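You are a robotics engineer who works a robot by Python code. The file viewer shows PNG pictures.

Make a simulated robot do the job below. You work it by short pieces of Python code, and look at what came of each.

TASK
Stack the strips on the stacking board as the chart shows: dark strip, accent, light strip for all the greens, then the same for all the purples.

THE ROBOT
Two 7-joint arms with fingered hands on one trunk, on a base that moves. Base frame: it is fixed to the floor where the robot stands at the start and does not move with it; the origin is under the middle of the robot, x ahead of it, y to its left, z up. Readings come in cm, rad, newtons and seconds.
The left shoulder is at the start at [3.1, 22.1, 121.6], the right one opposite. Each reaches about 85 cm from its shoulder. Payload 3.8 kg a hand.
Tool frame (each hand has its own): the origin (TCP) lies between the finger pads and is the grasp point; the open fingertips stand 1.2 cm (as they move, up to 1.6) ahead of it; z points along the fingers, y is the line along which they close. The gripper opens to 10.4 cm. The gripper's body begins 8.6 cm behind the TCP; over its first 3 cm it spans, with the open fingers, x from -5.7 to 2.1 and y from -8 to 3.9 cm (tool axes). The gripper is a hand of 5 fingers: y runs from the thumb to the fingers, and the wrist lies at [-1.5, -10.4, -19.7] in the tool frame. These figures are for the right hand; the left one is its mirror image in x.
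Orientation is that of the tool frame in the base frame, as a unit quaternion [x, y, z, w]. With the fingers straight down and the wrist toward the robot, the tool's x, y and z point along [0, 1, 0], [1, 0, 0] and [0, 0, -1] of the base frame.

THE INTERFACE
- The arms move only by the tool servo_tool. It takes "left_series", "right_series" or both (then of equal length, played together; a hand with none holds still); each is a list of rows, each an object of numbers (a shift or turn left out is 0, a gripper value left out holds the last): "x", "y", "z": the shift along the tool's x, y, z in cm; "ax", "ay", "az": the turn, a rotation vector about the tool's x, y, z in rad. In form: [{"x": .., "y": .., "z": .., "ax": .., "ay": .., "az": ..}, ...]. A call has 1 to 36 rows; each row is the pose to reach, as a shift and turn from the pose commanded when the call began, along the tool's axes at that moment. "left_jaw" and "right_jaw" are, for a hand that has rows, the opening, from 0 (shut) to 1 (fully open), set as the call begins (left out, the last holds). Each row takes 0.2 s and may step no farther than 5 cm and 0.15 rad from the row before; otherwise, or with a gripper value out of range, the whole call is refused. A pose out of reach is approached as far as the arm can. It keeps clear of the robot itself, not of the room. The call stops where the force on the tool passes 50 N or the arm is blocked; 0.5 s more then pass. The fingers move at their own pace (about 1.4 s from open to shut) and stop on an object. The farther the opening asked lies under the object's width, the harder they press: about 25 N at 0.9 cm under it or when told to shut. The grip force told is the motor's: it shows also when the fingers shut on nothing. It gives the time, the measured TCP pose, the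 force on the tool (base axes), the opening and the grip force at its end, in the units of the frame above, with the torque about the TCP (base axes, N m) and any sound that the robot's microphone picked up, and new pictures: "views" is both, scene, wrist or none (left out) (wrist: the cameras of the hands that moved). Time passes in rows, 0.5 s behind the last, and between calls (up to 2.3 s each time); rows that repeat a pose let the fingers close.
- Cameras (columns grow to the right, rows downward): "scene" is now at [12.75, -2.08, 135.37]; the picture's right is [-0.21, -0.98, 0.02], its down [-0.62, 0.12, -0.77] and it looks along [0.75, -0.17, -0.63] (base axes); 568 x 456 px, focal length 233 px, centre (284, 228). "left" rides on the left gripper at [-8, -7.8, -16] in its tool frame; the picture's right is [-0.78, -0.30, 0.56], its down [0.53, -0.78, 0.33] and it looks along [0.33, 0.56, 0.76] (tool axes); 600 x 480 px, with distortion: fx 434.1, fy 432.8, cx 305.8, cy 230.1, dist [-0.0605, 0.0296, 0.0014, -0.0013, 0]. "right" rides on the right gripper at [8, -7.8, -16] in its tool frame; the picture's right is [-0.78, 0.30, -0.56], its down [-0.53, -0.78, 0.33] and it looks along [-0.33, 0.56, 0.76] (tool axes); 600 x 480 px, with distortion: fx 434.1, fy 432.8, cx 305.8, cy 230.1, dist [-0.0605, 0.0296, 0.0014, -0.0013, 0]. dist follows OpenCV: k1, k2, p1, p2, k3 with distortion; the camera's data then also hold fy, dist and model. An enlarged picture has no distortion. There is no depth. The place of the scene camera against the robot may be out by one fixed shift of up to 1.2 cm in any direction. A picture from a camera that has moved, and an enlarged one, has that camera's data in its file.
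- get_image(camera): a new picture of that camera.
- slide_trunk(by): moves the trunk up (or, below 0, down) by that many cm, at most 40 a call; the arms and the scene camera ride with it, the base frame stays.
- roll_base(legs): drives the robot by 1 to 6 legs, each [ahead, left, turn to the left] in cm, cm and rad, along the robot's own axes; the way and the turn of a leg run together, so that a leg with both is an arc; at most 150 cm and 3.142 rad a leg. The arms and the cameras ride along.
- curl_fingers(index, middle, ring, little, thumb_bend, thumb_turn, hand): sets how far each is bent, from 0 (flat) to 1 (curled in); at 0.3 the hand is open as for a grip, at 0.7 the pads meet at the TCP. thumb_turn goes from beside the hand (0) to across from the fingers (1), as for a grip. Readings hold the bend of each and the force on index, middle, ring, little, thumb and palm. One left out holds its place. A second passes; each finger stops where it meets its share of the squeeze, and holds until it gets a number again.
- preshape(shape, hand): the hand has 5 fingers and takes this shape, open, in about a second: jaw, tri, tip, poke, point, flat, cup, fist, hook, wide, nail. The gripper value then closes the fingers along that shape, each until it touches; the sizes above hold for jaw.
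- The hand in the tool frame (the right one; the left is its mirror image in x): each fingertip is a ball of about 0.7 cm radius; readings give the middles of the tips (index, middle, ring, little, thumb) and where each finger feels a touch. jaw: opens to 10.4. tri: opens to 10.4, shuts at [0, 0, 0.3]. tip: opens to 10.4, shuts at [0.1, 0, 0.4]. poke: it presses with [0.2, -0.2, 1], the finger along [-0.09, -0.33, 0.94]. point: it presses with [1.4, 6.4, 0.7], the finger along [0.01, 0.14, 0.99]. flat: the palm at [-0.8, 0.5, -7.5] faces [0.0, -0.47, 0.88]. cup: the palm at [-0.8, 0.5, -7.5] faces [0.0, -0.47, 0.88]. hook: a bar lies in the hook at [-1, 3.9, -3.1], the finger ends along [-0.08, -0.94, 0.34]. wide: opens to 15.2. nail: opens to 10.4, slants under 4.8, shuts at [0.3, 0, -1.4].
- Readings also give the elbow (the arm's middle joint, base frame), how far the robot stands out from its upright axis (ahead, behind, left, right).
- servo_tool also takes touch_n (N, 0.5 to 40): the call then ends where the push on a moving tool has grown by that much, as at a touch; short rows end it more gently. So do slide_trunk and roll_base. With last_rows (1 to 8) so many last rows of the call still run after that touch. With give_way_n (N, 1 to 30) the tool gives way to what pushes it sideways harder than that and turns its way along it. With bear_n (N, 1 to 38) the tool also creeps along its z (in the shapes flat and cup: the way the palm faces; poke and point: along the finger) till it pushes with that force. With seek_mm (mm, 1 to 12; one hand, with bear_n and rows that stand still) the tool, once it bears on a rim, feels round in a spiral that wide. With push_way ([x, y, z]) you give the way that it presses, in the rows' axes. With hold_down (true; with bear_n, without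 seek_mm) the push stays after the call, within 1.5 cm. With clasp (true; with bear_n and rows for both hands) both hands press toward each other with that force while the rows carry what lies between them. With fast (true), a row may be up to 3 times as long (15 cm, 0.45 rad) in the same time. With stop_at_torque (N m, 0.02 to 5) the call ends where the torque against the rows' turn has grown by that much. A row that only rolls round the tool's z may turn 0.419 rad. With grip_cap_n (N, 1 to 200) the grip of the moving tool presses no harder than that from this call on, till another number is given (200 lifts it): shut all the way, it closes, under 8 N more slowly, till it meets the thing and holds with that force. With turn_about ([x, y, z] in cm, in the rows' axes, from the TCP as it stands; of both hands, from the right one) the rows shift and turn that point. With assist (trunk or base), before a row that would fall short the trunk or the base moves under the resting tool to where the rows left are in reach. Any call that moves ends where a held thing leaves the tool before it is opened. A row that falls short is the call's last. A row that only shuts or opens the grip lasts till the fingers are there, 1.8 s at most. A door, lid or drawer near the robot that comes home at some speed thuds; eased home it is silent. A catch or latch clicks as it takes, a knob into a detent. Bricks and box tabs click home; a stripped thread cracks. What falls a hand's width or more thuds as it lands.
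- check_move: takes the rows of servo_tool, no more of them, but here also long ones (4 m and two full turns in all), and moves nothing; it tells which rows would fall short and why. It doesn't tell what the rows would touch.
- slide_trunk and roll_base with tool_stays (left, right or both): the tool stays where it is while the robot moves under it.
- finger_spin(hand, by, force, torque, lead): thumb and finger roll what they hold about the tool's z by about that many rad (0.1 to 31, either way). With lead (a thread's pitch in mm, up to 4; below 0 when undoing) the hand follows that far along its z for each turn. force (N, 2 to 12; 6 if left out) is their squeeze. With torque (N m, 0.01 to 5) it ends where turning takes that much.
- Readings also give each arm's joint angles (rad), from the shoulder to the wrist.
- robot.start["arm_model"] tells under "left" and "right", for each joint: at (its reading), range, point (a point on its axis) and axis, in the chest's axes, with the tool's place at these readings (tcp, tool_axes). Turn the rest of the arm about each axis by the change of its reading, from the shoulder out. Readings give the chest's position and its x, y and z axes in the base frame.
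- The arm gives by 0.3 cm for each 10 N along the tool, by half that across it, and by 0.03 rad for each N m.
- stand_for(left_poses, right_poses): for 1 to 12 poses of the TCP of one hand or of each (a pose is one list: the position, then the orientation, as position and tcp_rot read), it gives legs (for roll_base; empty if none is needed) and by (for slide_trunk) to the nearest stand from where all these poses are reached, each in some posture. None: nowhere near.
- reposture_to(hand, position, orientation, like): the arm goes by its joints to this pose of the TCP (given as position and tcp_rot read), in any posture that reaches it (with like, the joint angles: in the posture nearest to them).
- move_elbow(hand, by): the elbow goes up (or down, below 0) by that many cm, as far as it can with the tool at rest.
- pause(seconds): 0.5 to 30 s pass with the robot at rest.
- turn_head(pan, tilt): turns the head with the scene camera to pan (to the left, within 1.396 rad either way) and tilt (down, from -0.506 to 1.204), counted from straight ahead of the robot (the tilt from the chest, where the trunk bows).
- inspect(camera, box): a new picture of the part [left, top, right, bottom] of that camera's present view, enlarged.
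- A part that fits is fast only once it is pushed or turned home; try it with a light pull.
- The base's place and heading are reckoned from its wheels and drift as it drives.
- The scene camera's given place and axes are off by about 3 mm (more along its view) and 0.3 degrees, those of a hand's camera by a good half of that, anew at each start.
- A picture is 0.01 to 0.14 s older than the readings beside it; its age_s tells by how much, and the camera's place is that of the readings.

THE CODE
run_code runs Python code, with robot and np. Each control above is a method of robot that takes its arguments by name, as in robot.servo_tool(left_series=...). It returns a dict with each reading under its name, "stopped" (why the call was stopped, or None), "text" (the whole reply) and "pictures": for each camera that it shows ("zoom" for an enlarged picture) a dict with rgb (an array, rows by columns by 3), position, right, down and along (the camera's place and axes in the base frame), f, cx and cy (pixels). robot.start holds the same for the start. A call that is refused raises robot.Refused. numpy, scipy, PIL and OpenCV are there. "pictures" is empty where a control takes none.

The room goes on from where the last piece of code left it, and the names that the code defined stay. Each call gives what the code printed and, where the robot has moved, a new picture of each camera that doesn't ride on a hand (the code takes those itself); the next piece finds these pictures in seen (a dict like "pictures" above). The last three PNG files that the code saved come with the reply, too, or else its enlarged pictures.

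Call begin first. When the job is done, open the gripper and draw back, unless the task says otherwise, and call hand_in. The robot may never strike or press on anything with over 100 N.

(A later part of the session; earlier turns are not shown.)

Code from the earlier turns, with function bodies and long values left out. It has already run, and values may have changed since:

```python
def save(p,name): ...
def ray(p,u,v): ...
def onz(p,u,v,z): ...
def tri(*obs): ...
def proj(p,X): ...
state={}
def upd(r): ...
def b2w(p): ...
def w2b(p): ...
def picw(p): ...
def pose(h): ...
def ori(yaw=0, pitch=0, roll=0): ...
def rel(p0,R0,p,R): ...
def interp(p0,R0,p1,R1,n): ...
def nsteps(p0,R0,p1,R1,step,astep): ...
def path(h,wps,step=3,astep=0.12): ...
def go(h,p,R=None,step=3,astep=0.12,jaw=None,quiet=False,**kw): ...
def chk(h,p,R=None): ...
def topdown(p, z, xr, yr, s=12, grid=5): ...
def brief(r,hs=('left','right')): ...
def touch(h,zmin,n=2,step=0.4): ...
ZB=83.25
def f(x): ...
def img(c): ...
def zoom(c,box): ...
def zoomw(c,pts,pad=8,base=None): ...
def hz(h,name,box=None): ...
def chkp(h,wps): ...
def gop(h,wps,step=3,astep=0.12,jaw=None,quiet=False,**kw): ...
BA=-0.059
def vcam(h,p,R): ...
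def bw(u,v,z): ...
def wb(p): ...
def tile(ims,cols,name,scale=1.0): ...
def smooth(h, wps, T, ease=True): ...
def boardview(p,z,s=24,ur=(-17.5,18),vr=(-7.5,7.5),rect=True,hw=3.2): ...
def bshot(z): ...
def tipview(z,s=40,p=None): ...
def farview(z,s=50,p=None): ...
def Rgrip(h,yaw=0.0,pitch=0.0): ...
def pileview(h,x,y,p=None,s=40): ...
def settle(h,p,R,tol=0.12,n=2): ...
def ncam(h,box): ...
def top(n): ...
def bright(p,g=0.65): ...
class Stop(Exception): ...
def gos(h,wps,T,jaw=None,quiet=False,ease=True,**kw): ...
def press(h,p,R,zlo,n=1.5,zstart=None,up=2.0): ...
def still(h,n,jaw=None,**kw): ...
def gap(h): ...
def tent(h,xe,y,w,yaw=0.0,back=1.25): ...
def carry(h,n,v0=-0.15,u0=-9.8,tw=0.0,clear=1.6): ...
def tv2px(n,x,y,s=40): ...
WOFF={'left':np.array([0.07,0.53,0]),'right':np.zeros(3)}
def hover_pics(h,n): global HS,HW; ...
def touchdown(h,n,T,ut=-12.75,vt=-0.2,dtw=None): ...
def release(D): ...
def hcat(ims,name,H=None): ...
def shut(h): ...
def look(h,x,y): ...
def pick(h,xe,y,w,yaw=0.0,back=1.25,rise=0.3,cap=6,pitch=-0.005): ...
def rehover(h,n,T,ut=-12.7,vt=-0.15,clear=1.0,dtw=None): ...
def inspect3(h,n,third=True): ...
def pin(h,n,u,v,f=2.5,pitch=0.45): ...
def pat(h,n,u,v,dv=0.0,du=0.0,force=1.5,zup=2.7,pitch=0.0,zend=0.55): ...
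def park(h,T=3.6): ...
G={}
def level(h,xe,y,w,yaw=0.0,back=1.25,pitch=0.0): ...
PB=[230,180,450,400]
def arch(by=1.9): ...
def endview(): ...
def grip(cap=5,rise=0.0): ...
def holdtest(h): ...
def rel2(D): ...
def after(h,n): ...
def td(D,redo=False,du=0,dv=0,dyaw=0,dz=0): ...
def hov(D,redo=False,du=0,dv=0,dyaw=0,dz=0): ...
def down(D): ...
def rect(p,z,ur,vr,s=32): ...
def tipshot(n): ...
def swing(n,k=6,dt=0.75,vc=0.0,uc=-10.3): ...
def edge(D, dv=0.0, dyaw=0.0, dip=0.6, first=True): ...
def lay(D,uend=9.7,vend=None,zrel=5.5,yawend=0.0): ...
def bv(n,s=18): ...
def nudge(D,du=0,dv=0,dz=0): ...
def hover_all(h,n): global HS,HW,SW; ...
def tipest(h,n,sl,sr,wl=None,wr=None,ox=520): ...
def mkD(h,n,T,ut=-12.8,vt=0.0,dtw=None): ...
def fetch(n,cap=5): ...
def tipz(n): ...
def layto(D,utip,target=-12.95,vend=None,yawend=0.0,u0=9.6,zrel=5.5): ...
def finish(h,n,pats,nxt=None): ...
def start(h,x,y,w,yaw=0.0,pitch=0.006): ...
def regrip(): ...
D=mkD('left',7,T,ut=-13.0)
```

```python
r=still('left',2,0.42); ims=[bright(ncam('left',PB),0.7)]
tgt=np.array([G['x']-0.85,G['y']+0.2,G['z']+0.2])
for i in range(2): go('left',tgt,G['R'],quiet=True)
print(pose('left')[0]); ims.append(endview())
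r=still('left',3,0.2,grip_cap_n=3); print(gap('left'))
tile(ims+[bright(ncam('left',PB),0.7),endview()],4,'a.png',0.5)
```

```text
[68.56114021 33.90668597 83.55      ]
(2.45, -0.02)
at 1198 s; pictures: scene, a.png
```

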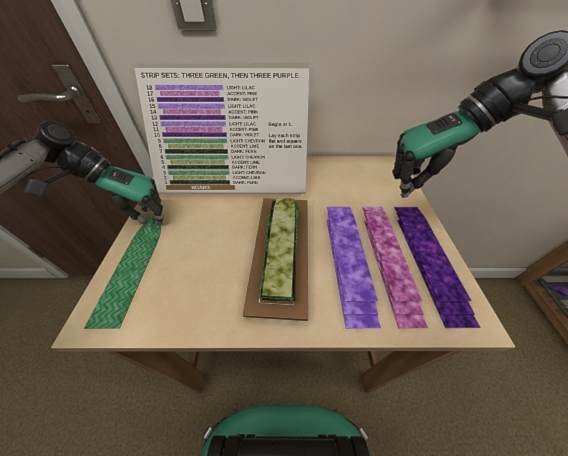

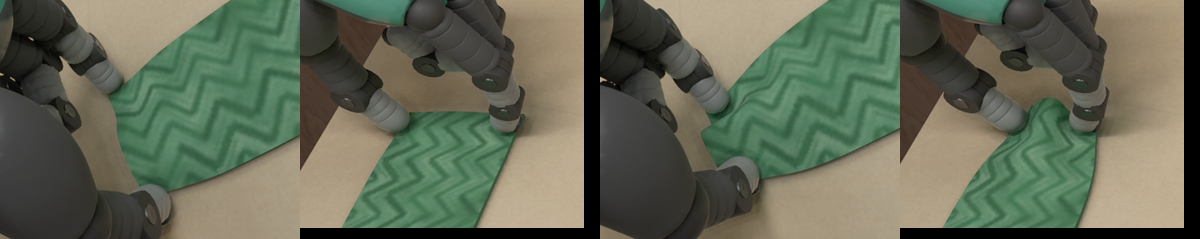

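```python
r=still('left',3,0.7,grip_cap_n=200)
hcat(look('left',69.8,34.0),'a.png')
```

```text
at 1202 s; pictures: scene, a.png
```

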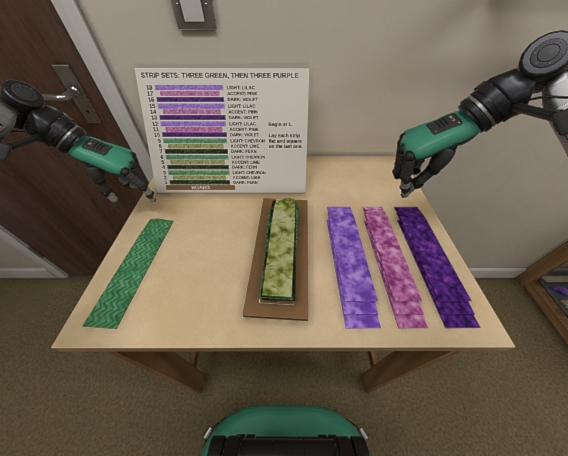

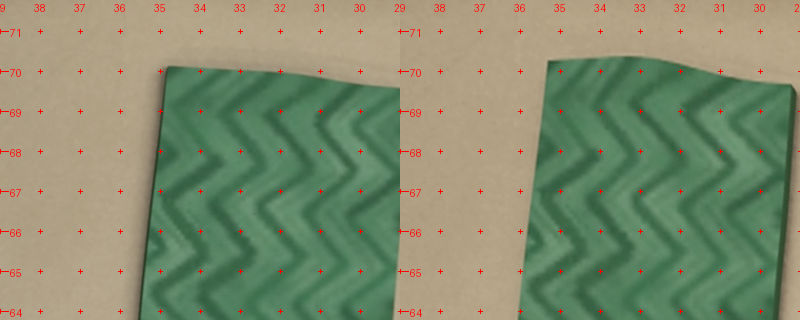

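```python
def level(h,xe,y,w,yaw=0.0,back=1.25,pitch=0.0,F=3.0):
    x=xe-back; R=Rgrip(h,yaw,pitch)
    gos(h,[([x,y,88],R),([x,y,84.3],R)],2.0,jaw=(w+0.95)/10.4,quiet=True,grip_cap_n=200)
    settle(h,np.array([x,y,84.0]),R)
    for it in range(6):
        for i in range(3):
            r=go(h,[x,y,82.6],R,step=0.2,touch_n=2.0,quiet=True)
            if pose(h)[0][2]<83.45: break
        r=still(h,3,bear_n=F); f=r[h+'_finger forces']; fi,ft=f[0],f[4]
        print(' level',round(pitch,3),pose(h)[0].round(2),fi,ft)
        if min(fi,ft)>0.5 or it==5: break
        d=0.01 if min(fi,ft)<0.15 and it<2 else 0.004
        pitch+=d if fi>ft else -d; R=Rgrip(h,yaw,pitch)
        go(h,[x,y,83.7],R,quiet=True)
    G.update(h=h,x=x,y=y,w=w,R=R,z=pose(h)[0][2])
def arch(by=1.9):
    h=G['h']; r=still(h,3,(G['w']-by)/10.4,grip_cap_n=5); print('arch',gap(h),r[h+'_finger forces'],pose(h)[0].round(2))
    return bright(ncam(h,PB),0.7)
def start(h,x,y,w,yaw=0.0,pitch=0.005):
    level(h,x,y,w,yaw=yaw,back=0.65,pitch=pitch)
    ims=[arch(1.5),endview(),arch(2.3 if w<6 else 2.7),endview()]
    tile(ims,4,'a.png',0.45)
start('left',69.9,32.05,6.2,yaw=-0.09)
```

```text
level 0.005 [69.13 32.04 83.21] 1.7 1.1
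arch (3.59, -0.06) [3.2, 0.0, 0.0, 0.0, 0.0, 0.0] [69.14 32.02 83.22]
arch (2.57, -0.06) [1.2, 0.1, 0.0, 0.0, 2.8, 0.0] [69.15 32.04 83.22]
at 1210 s; pictures: scene, a.png
```

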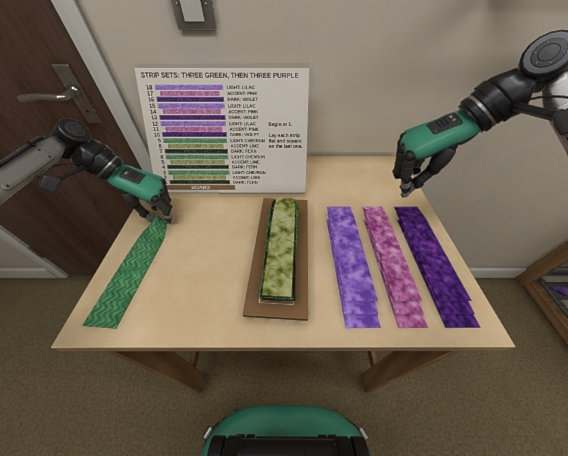

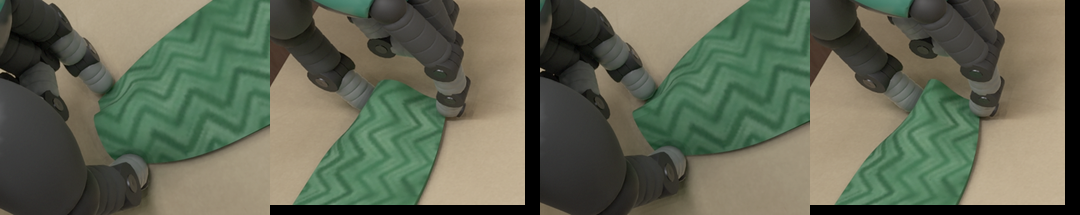

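```python
def regrip():
    h=G['h']; nar=G['w']<6; dx=-0.75; dz=0.15 if nar else 0.25
    r=still(h,3,0.18 if nar else 0.21,grip_cap_n=4); g=[gap(h)]
    r=still(h,2,0.28 if nar else 0.31); g.append(gap(h))
    tgt=np.array([G['x']+dx,G['y'],G['z']+dz])
    for i in range(3):
        go(h,tgt,G['R'],quiet=True)
        if np.abs(pose(h)[0]-tgt).max()<0.13: break
    r=still(h,3,0.16,grip_cap_n=3); g.append(gap(h)); print(g)
    return [bright(ncam(h,PB),0.7)]
fetch(8)
```

```text
[(1.39, -0.09), (3.03, -0.1), (1.51, -0.05)]
grip at [68.52 32.16 83.42]
[(0.5, -0.02), (0.34, -0.11), (0.34, -0.11), (0.34, -0.11)] 5.0
hold (0.34, -0.11) (0.34, -0.11)
peeled (0.34, -0.11)
hover [-10.12  -0.45 110.29] (0.34, -0.11)
swing v [ 0.03 -0.75  0.03 -0.5  -0.78  0.  ] mean rel last [ 0.11 -0.38] amp [0.14 0.41] q 0.98
at 1248 s; pictures: scene, b.png, a.png
```

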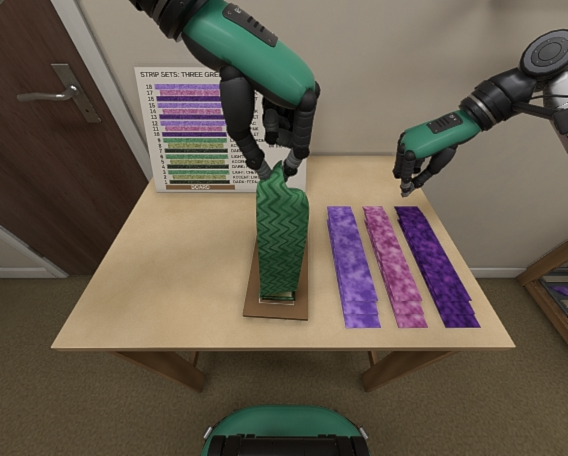

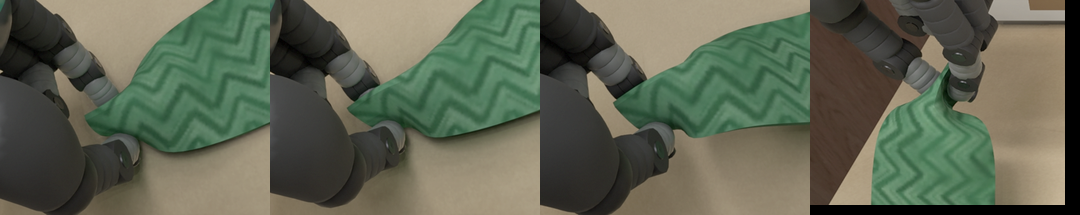

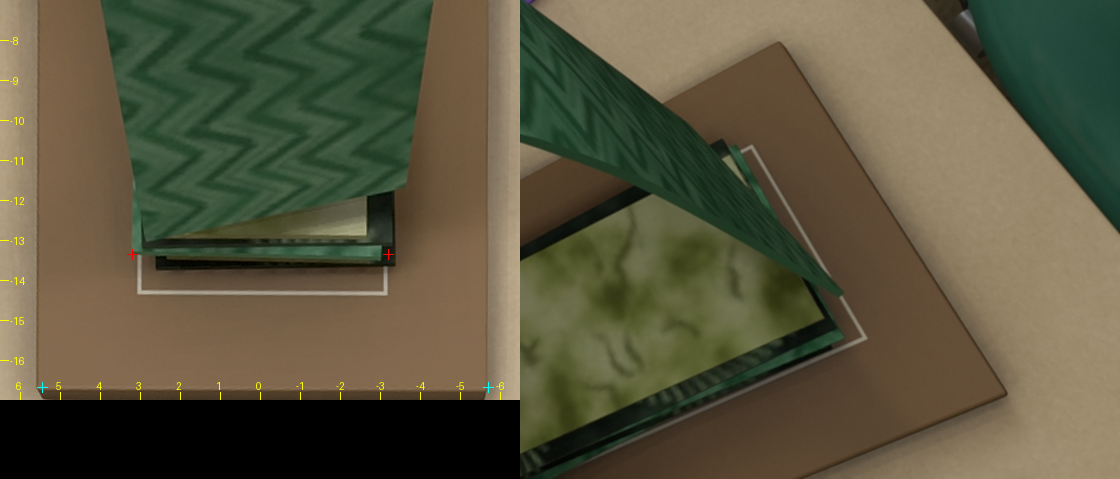

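```python
T=tipest('left',8,(145,240),(406,184),(843,294))
D=mkD('left',8,T,ut=-13.0)
hcat(edge(D),'a.png')
```

```text
corner z 86.95 res [-0.03  0.31]
tip [-12.84  -0.83  86.95] width 6.44 twist 0.211 off [ -2.72  -0.38 -23.34] hand yaw 0.000
{'u': -10.26, 'v': -0.2, 'z': 108.91, 'yaw': -0.21, 'h': 'left', 'n': 8, 'vt': 0.0}
down [ -6.24  -0.05 106.69] (0.25, -0.08)
at 1263 s; pictures: scene, a.png
```

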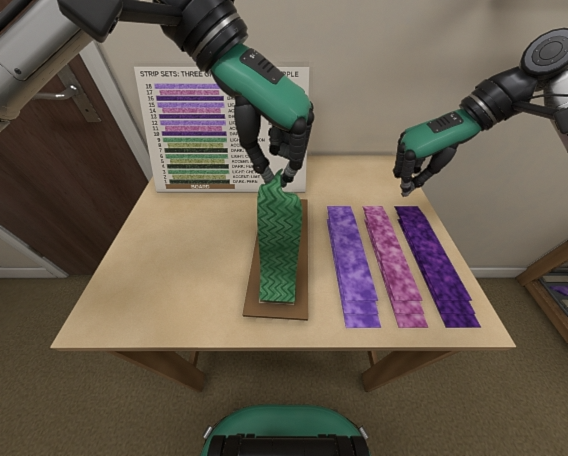

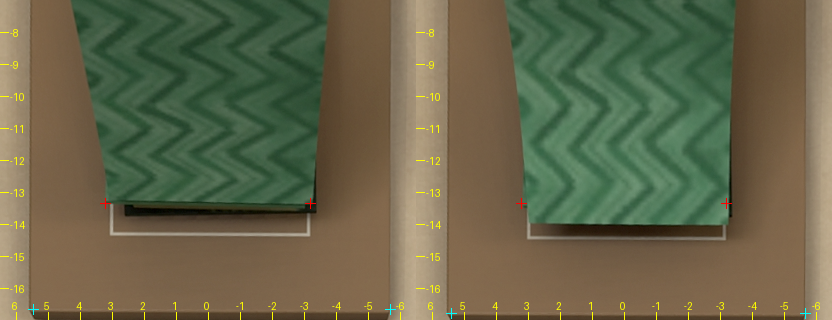

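```python
hcat(layto(D,-13.95,target=-13.0,vend=-0.1,yawend=-0.03),'a.png',H=520)
```

```text
laid [ 9.5  -0.29 90.75] (0.26, -0.08)
  tip -13.88 dv 0.03 q 0.98 hand [ 9.5  -0.29 90.75]
  tip -13.72 dv -0.05 q 0.98 hand [10.24 -0.17 91.14]
  tip -13.22 dv -0.07 q 0.98 hand [10.65 -0.17 91.08]
  tip -12.85 dv -0.10 q 0.97 hand [11.06 -0.09 90.97]
at 1272 s; pictures: scene, a.png
```

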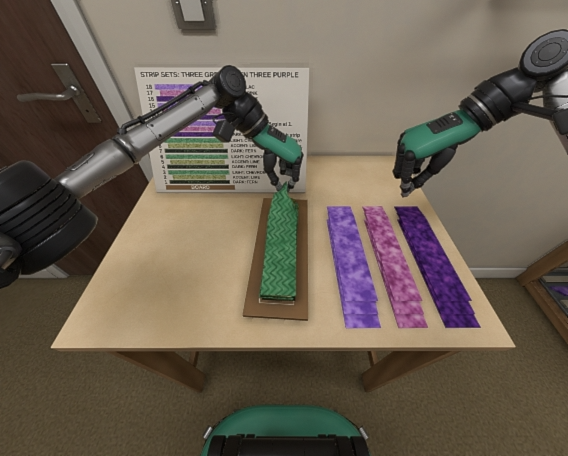

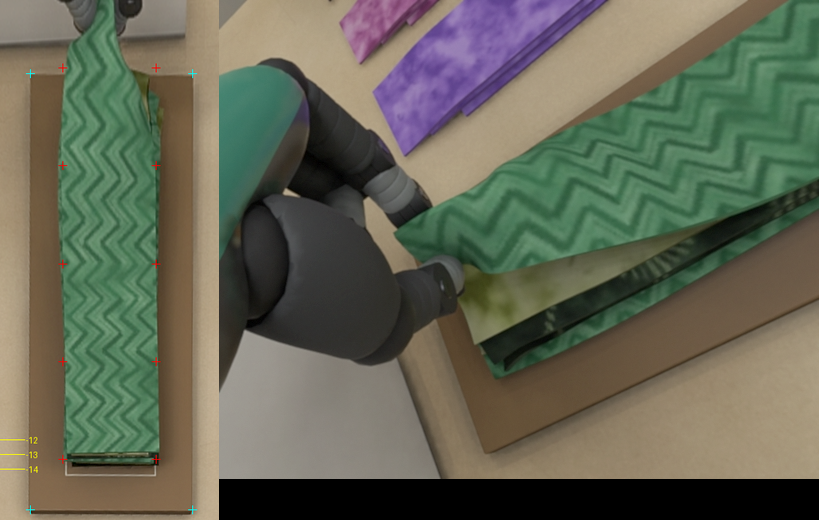

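```python
nudge(D,0,-0.15)
hcat(rel2(D),'a.png',H=400)
```

```text
at [11.12 -0.16 91.01]
at 1277 s; pictures: scene, a.png
```

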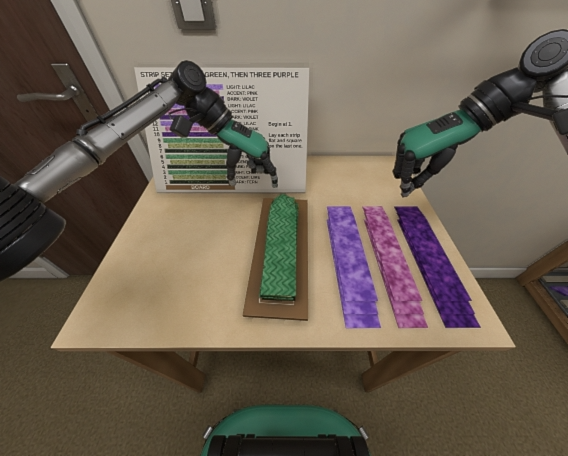

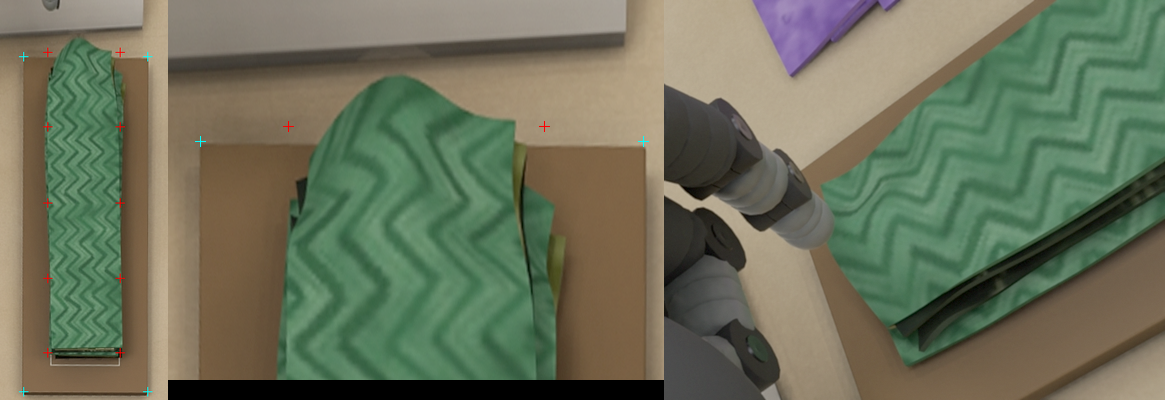

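```python
finish('left',9,[(10.6,0.3,0.0),(12.3,0.4,-0.2)])
r=gos('left',[(bw(8,14,90),Rgrip('left',BA,0.3)),(bw(8,16,88),Rgrip('left',BA,0.7))],4.0,jaw=0.1); print(r['left_joint angles'])
SV=zoomw('left',[bw(u,v,z) for u in(-14,15) for v in(-3.5,3.5) for z in (83,87.5)],pad=3); bright(SV,0.7).save('b.png')
bright(zoomw('left',[bw(u,v,z) for u in(4,15) for v in(-3.5,3.5) for z in (83,87.5)],pad=3),0.7).save('c.png')
```

```text
pat [10.62  0.21 86.28] over top 0.42 True
pat [12.27  0.35 86.38] over top 0.52 False
t=1303.2 stop=None
 left p=[69.87 17.31 88.  ] z=[-0.05 -0.64 -0.76] y=[-0.05 -0.76  0.64] F=[-0.1  0.3  0. ] w=0.85 gf=0.1 ff=[0.0, 0.0, 0.0, 0.0, 0.1, 0.1]
[1.084, 0.62, -0.761, 0.881, 2.281, -1.56, -1.616]
at 1303 s; pictures: scene, a.png, b.png, c.png
```

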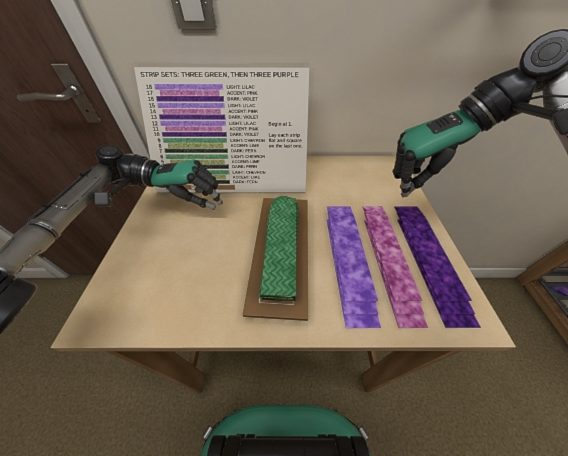

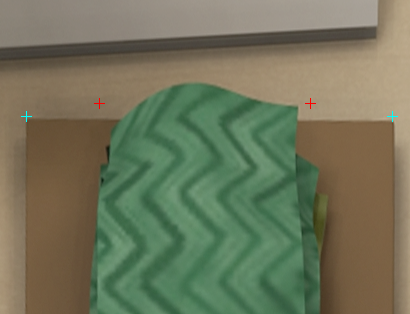

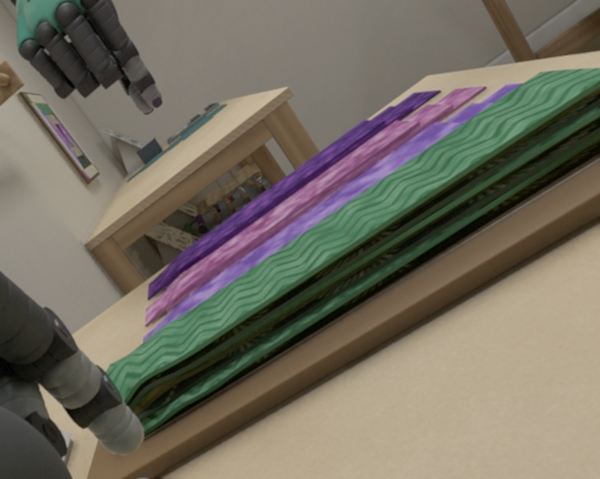

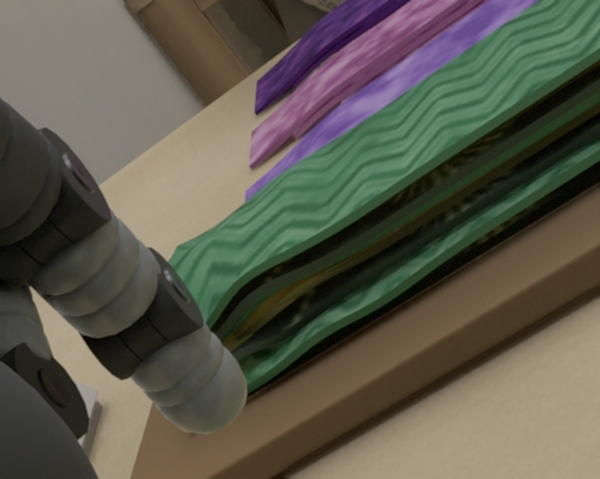

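```python
gos('left',[(bw(8,17,93),Rgrip('left',BA,0.4)),([62,28,97],Rgrip('left'))],4.4,quiet=True)
chkp('right',[(bw(-10,0,114),Rgrip('right',BA+0.4)),(bw(-10,0,114),Rgrip('right',BA-0.4)),(bw(-10,0,117),Rgrip('right',BA)),([59,-31,117],Rgrip('right')),([74,-31,83],Rgrip('right'))])
r=gos('right',[(bw(-10,0,111),Rgrip('right',BA))],4.0); print(r['right_joint angles'])
ims=hover_pics('right',9); hcat(ims,'b.png')
gos('right',[([66,-26,98],Rgrip('right'))],4.0,quiet=True)
hcat(look('right',74.8,-31.3),'a.png')
```

```text
every row is in reach
t=1311.9 stop=None
 right p=[ 50.97   2.46 110.92] z=[ 0. -0. -1.] y=[ 0.06  1.   -0.  ] F=[ 0.3 -0.5 -0.3] w=0.0 gf=9.8 ff=[0.0, 0.1, 0.0, 0.0, 0.1, 0.0]
[1.428, 0.353, -0.693, 1.95, 1.581, -1.737, -0.04]
at 1319 s; pictures: scene, b.png, a.png
```

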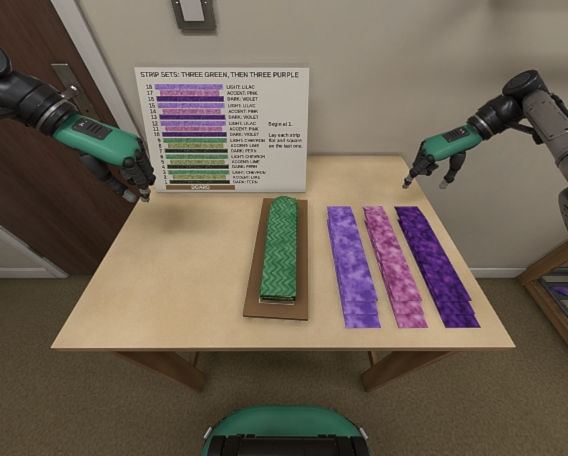

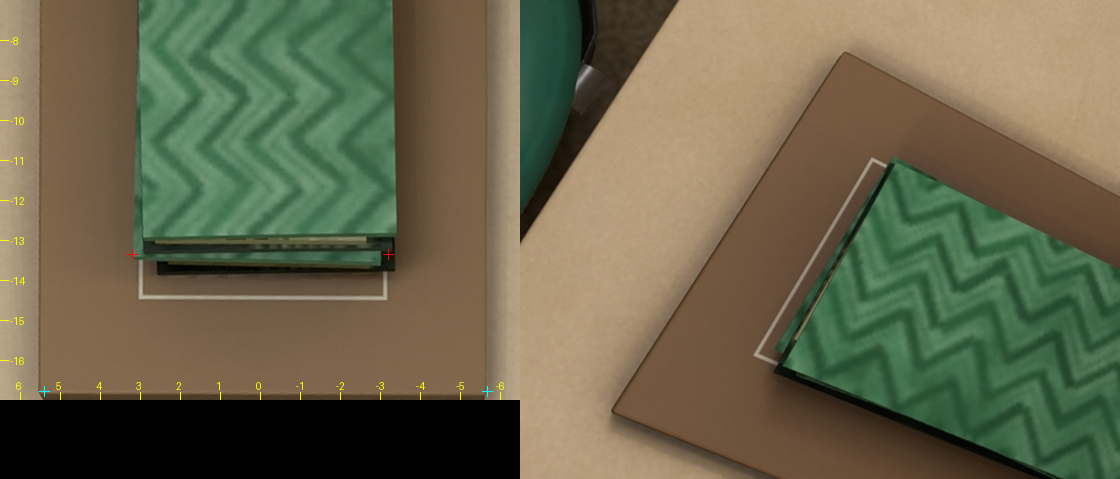

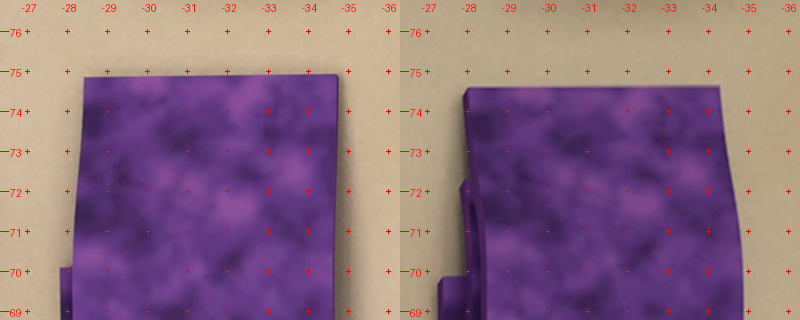

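```python
ds=[]
for s_,w_ in [((140,297),(873,159)),((386,298),(755,355))]:
    a=onz(HS,*tv2px(9,*s_),ZB); b=onz(HW,w_[0]-520,w_[1],ZB); ds.append(a-b); print(wb(a).round(2),(a-b).round(2))
WOFF['right']=np.mean(ds,0); HW['position']=HW['position']+WOFF['right']
for s_,w_ in [((143,237),(894,163)),((396,234),(784,369))]:
    X,e=tri((HS,*tv2px(9,*s_)),(HW,w_[0]-520,w_[1])); print(wb(X).round(2),e,top(9))
start('right',74.85,-31.45,6.3,pitch=0.005)
```

```text
[-13.33   3.35  83.25] [-0.03  0.04  0.  ]
[-13.36  -3.2   83.25] [-0.05  0.04  0.  ]
[-13.03   2.86  86.06] [0.04, 0.04] 85.86
[-12.69  -3.43  85.5 ] [0.03, 0.03] 85.86
 level 0.005 [ 74.23 -31.39  83.07] 1.5 1.4
arch (3.97, -0.19) [0.6, 0.1, 0.1, 0.0, 3.2, 0.0] [ 74.26 -31.4   83.12]
arch (2.65, -0.18) [0.7, 0.1, 0.0, 0.1, 4.1, 0.0] [ 74.34 -31.28  83.13]
at 1327 s; pictures: scene, a.png
```

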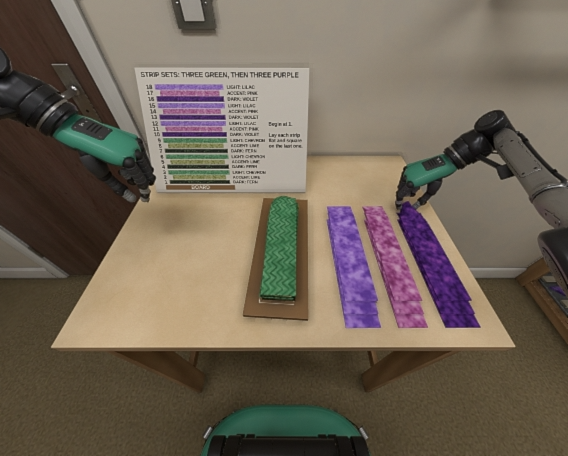

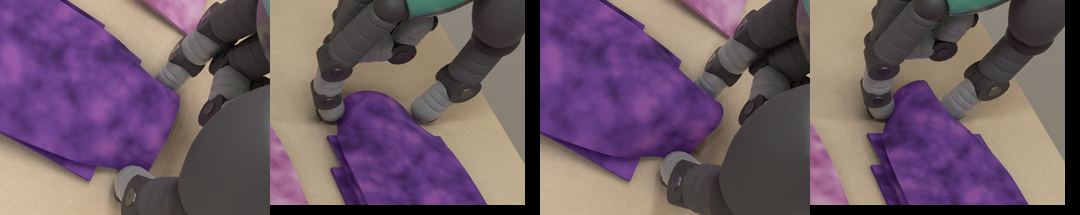

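```python
fetch(9)
```

```text
[(1.46, -0.06), (2.67, 0.05), (1.32, 0.04)]
grip at [ 73.47 -31.54  83.29]
[(0.42, 0.05), (0.23, -0.01), (0.02, 0.02), (0.02, 0.02)] 4.8
hold (0.02, 0.02) (0.02, 0.02)
at 1345 s; pictures: scene, b.png
```

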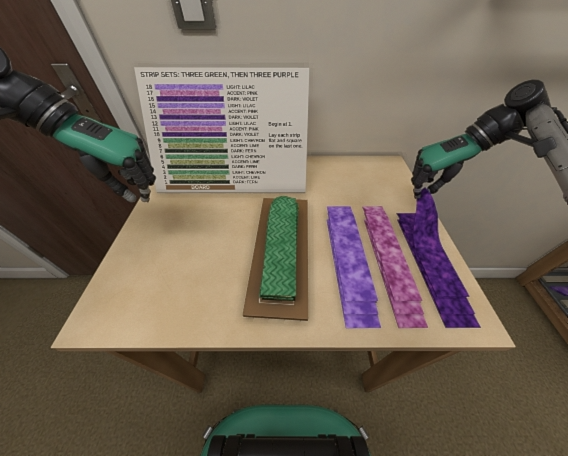

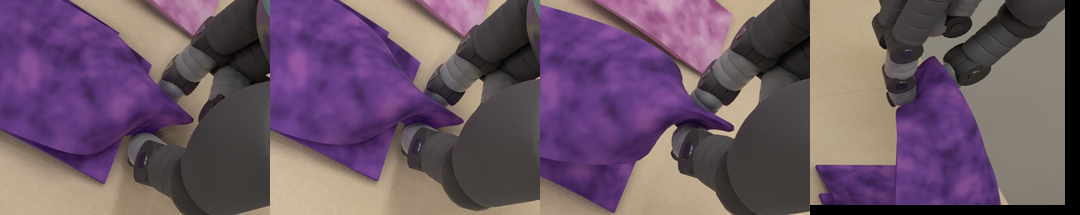

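```python
def holdtest(h):
    g0=gap(h); p,R=pose(h)
    gos(h,[(p+[-1.0,0,2.5],R),(p+[-0.3,0,0.5],R)],2.0,quiet=True); upd(robot.pause(seconds=4)); g1=gap(h); print('hold',g0,g1,state[h+'_grip_width'])
    return abs(g0[0]-g1[0])<0.12 and g1[0]>-0.08
print(state['right_fingertips'],state['right_grip_width'])
carry('right',9,clear=1.3,v0=0.3,u0=-10.0)
hcat(hover_all('right',9),'a.png')
```

```text
[[0.16, 0.73, 0.39], [-0.83, -0.24, -5.75], [-2.48, -0.51, -6.42], [-3.73, -0.55, -6.86], [0.1, -0.68, 0.21]] 0.55
peeled (0.02, 0.02)
hover [-10.04   0.26 110.5 ] (0.02, 0.02)
swing v [-0.28 -0.81 -0.03 -0.84 -0.59  0.  ] mean rel last [ 0.05 -0.42] amp [0.11 0.42] q 0.98
at 1367 s; pictures: scene, a.png
```

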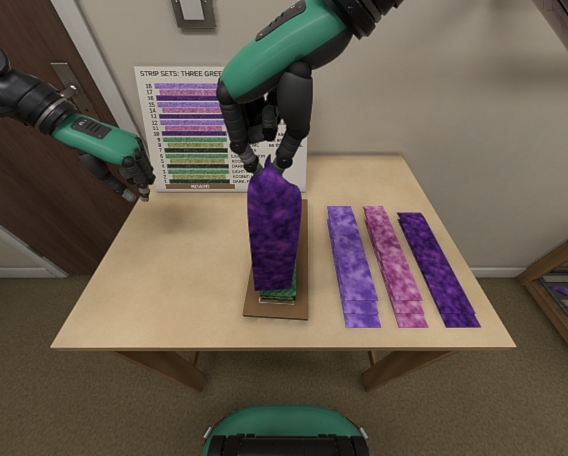

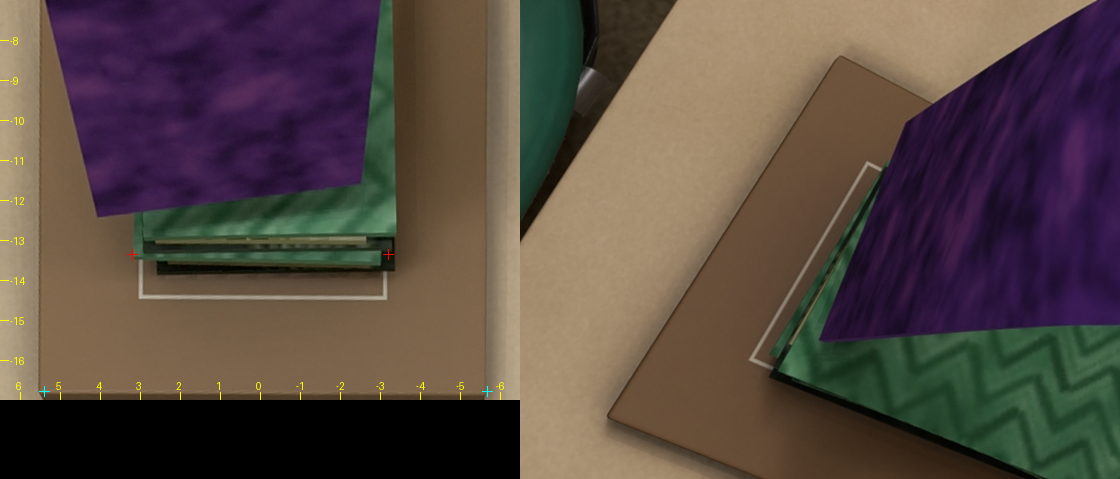

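```python
T=tipest('right',9,(98,217),(361,183),(906,122),(820,341))
D=mkD('right',9,T,ut=-12.95,vt=-0.1)
hcat(edge(D),'a.png')
```

```text
corner z 88.36 res [0.01 0.19]
corner z 87.84 res [0.01 0.21]
tip [-13.02   0.14  88.1 ] width 6.27 twist 0.169 off [ -2.98  -0.12 -22.4 ] hand yaw 0.002
{'u': -9.99, 'v': -0.49, 'z': 108.26, 'yaw': -0.17, 'h': 'right', 'n': 9, 'vt': -0.1}
down [ -6.04  -0.48 106.12] (0.05, 0.01)
at 1381 s; pictures: scene, a.png
```

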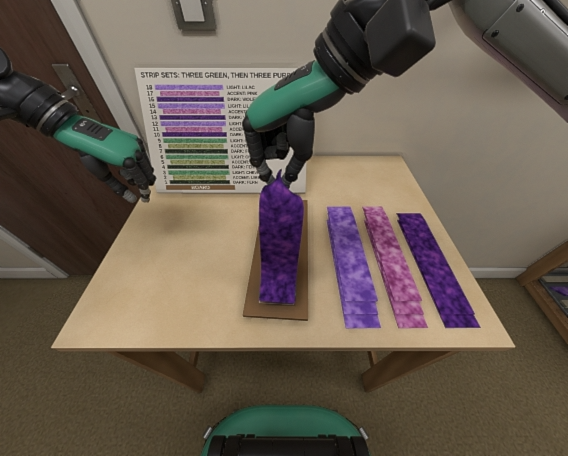

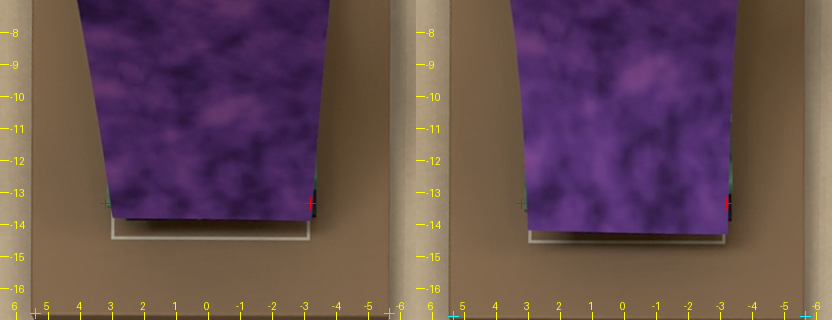

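```python
hcat(layto(D,-14.25,target=-13.05,vend=-0.1,yawend=-0.02),'a.png',H=520)
```

```text
laid [ 9.48 -0.22 91.45] (0.05, 0.01)
  tip -14.15 dv 0.00 q 0.99 hand [ 9.48 -0.22 91.45]
  tip -13.50 dv -0.07 q 0.99 hand [10.32 -0.04 91.44]
  tip -13.32 dv -0.07 q 0.99 hand [10.57 -0.1  91.18]
  tip -13.07 dv -0.10 q 0.99 hand [10.87 -0.07 91.42]
at 1391 s; pictures: scene, a.png
```

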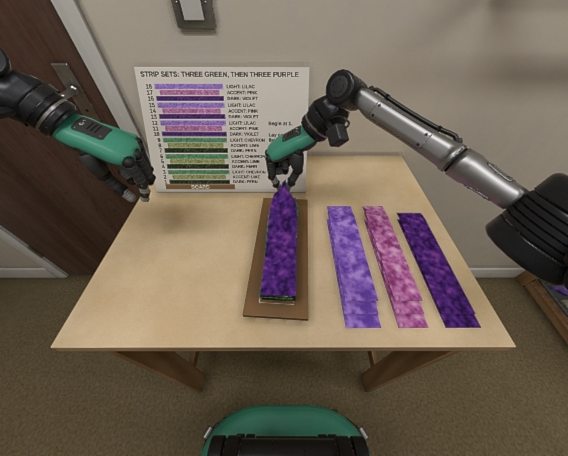

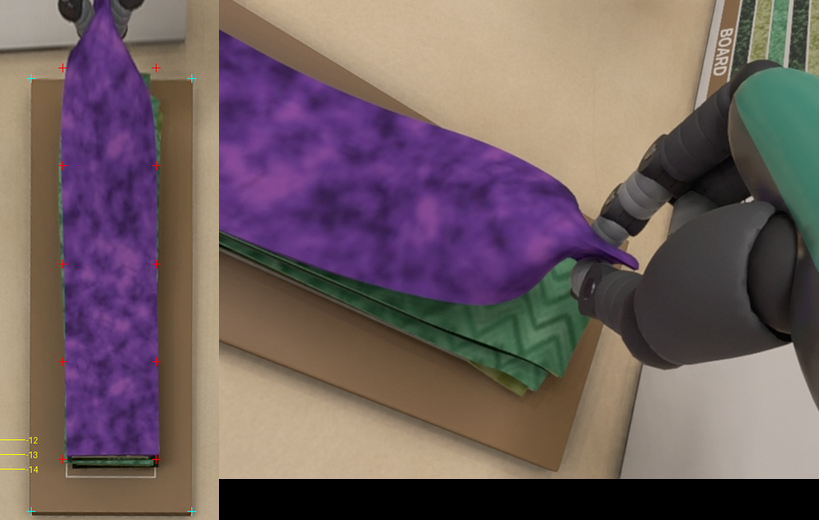

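```python
hcat(rel2(D),'a.png',H=400)
```

```text
at 1394 s; pictures: scene, a.png
```

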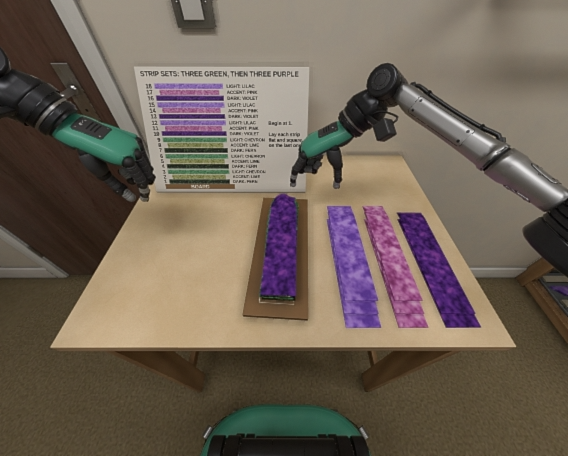

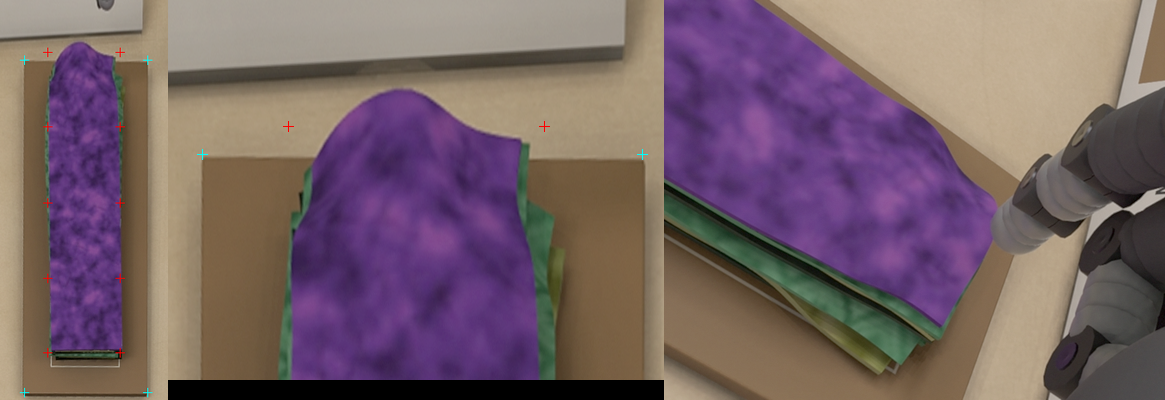

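```python
finish('right',10,[(12.2,0.3,-0.2)],('right',74.8,-22.5))
```

```text
pat [12.08  0.36 86.7 ] over top 0.55 False
at 1412 s; pictures: scene, a.png
```

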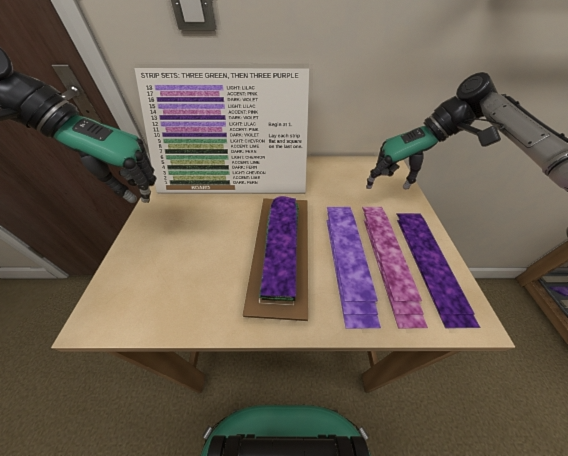

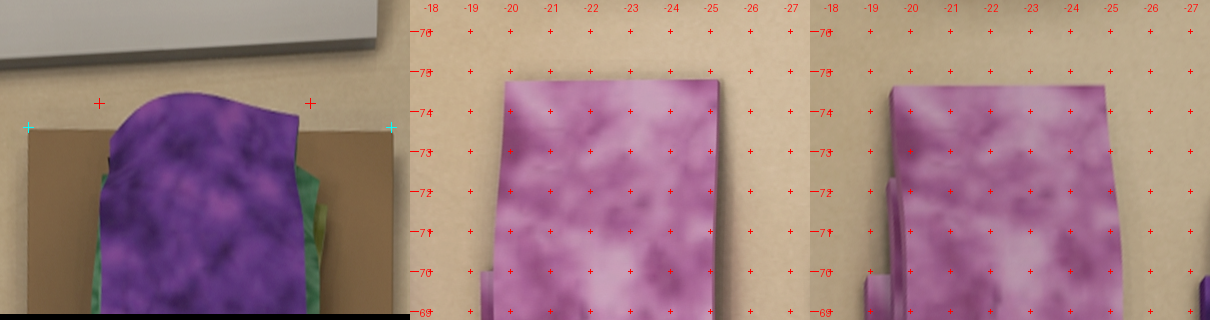

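```python
start('right',74.78,-22.45,5.3,pitch=0.003)
```

```text
level 0.003 [ 74.21 -22.35  83.2 ] 1.4 1.0
arch (3.24, -0.19) [0.0, 0.0, 0.0, 0.0, 2.9, 0.0] [ 74.22 -22.35  83.21]
arch (2.29, -0.11) [0.6, 0.1, 0.0, 0.0, 2.0, 0.0] [ 74.22 -22.3   83.22]
at 1420 s; pictures: scene, a.png
```

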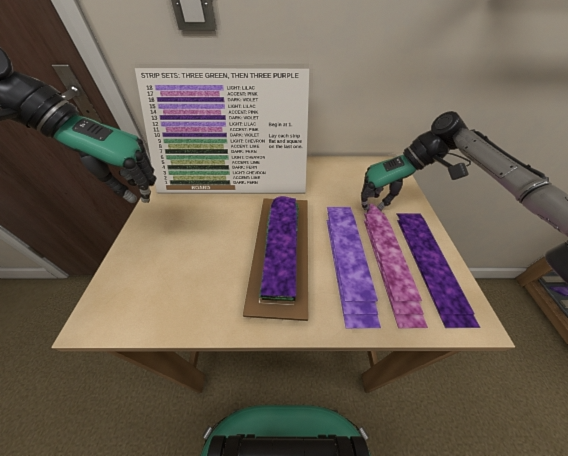

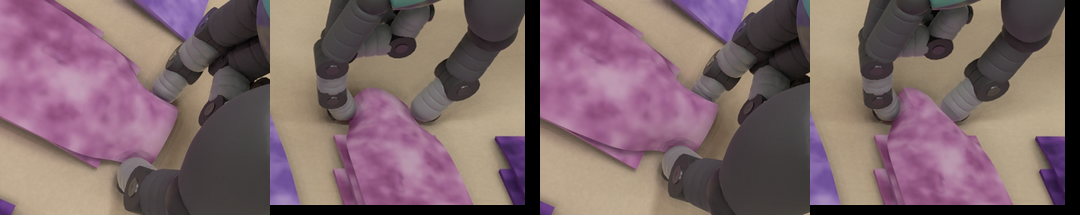

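```python
fetch(10)
```

```text
[(1.18, -0.1), (2.95, 0.05), (1.75, 0.15)]
grip at [ 73.48 -22.39  83.09]
[(1.75, 0.15), (0.58, 0.21), (0.39, 0.2), (0.39, 0.2)] 4.8
hold (0.39, 0.2) (0.39, 0.2) 1.36
peeled (0.39, 0.2)
hover [-10.11   0.39 110.67] (0.39, 0.2)
swing v [ 0.19 -0.69  0.44 -0.12 -0.03  0.  ] mean rel last [ 0.02 -0.12] amp [0.08 0.56] q 0.9
at 1456 s; pictures: scene, b.png, a.png
```

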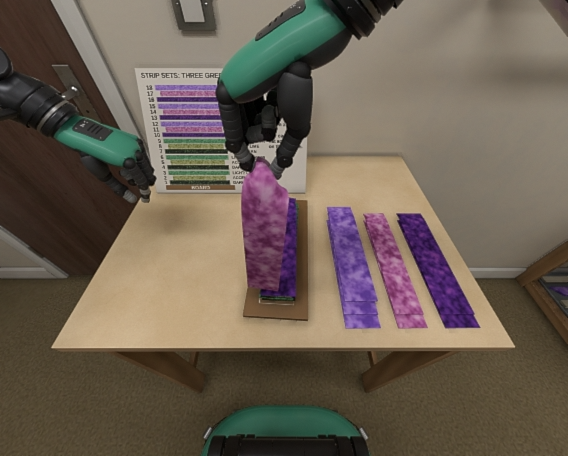

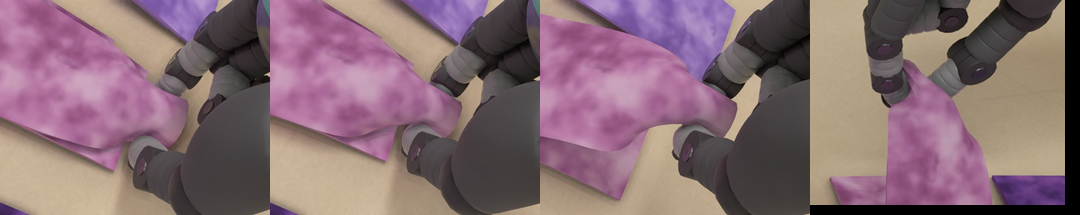

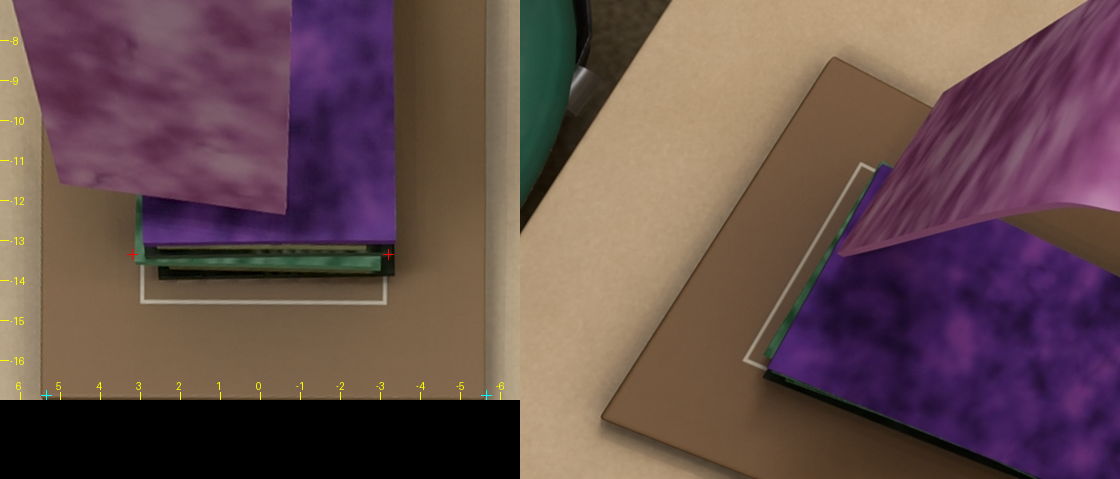

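```python
T=tipest('right',10,(60,182),(286,214),(944,92),(838,255))
D=mkD('right',10,T,ut=-13.05,vt=-0.1)
hcat(edge(D),'a.png')
```

```text
corner z 89.39 res [-0.01 -0.14]
corner z 88.13 res [-0.01 -0.19]
tip [-13.21   1.71  88.76] width 5.29 twist -0.027 off [ -3.09   1.32 -21.91] hand yaw -0.004
{'u': -9.92, 'v': -1.34, 'z': 108.06, 'yaw': 0.02, 'h': 'right', 'n': 10, 'vt': -0.1}
down [ -5.76  -1.44 105.68] (0.39, 0.2)
at 1471 s; pictures: scene, a.png
```

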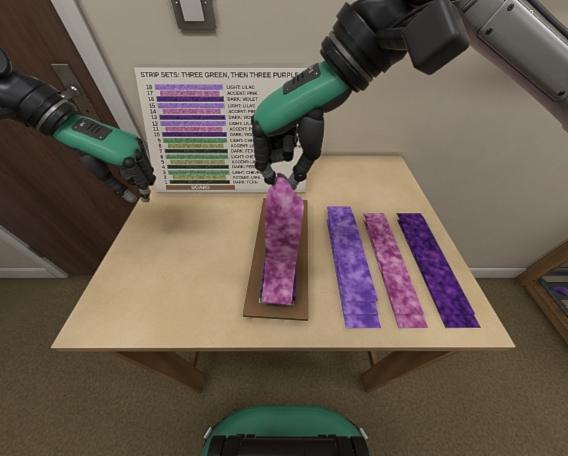

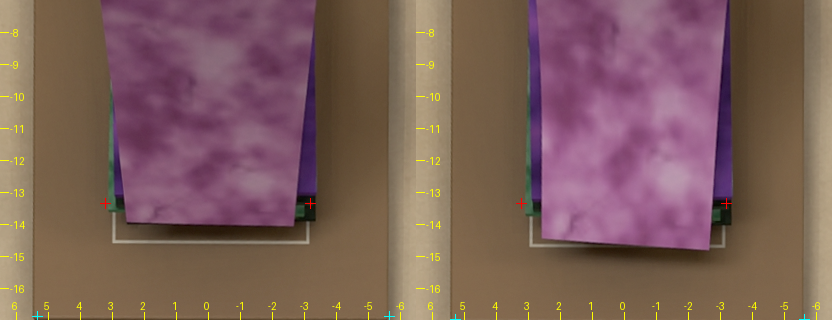

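```python
hcat(layto(D,-14.6,target=-13.05,vend=-0.35,yawend=0.0),'a.png',H=520)
```

```text
laid [ 9.59 -0.4  91.68] (0.39, 0.2)
  tip -13.92 dv -0.25 q 0.96 hand [ 9.59 -0.4  91.68]
  tip -13.17 dv -0.30 q 0.94 hand [10.22 -0.25 91.62]
at 1478 s; pictures: scene, a.png
```

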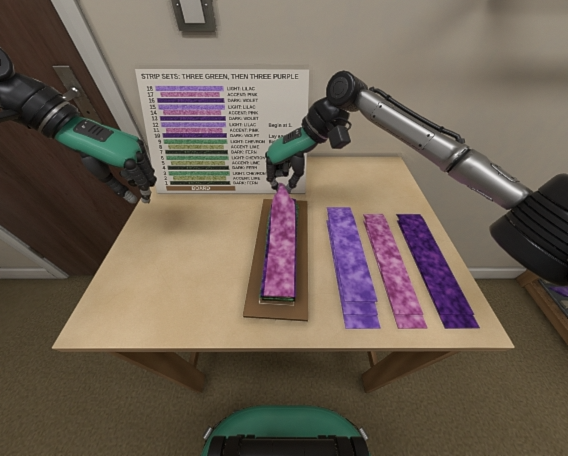

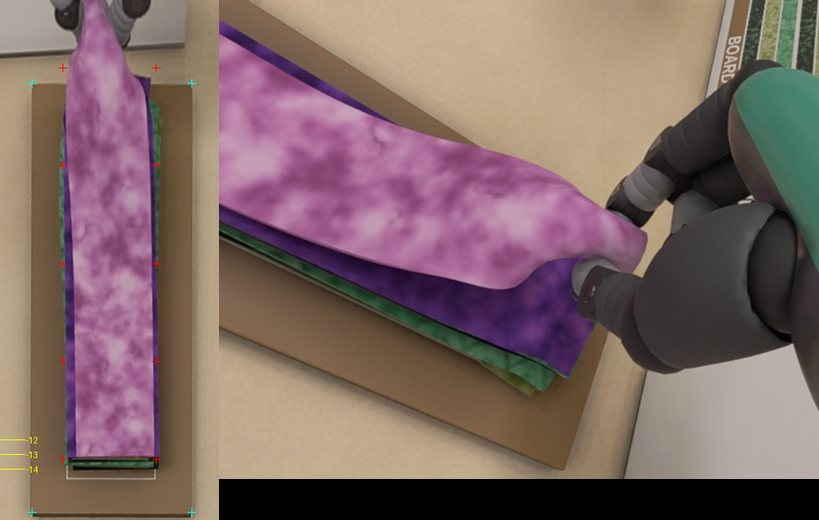

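```python
nudge(D,0,-0.3)
hcat(rel2(D),'a.png',H=400)
```

```text
at [10.21 -0.59 91.68]
at 1483 s; pictures: scene, a.png
```

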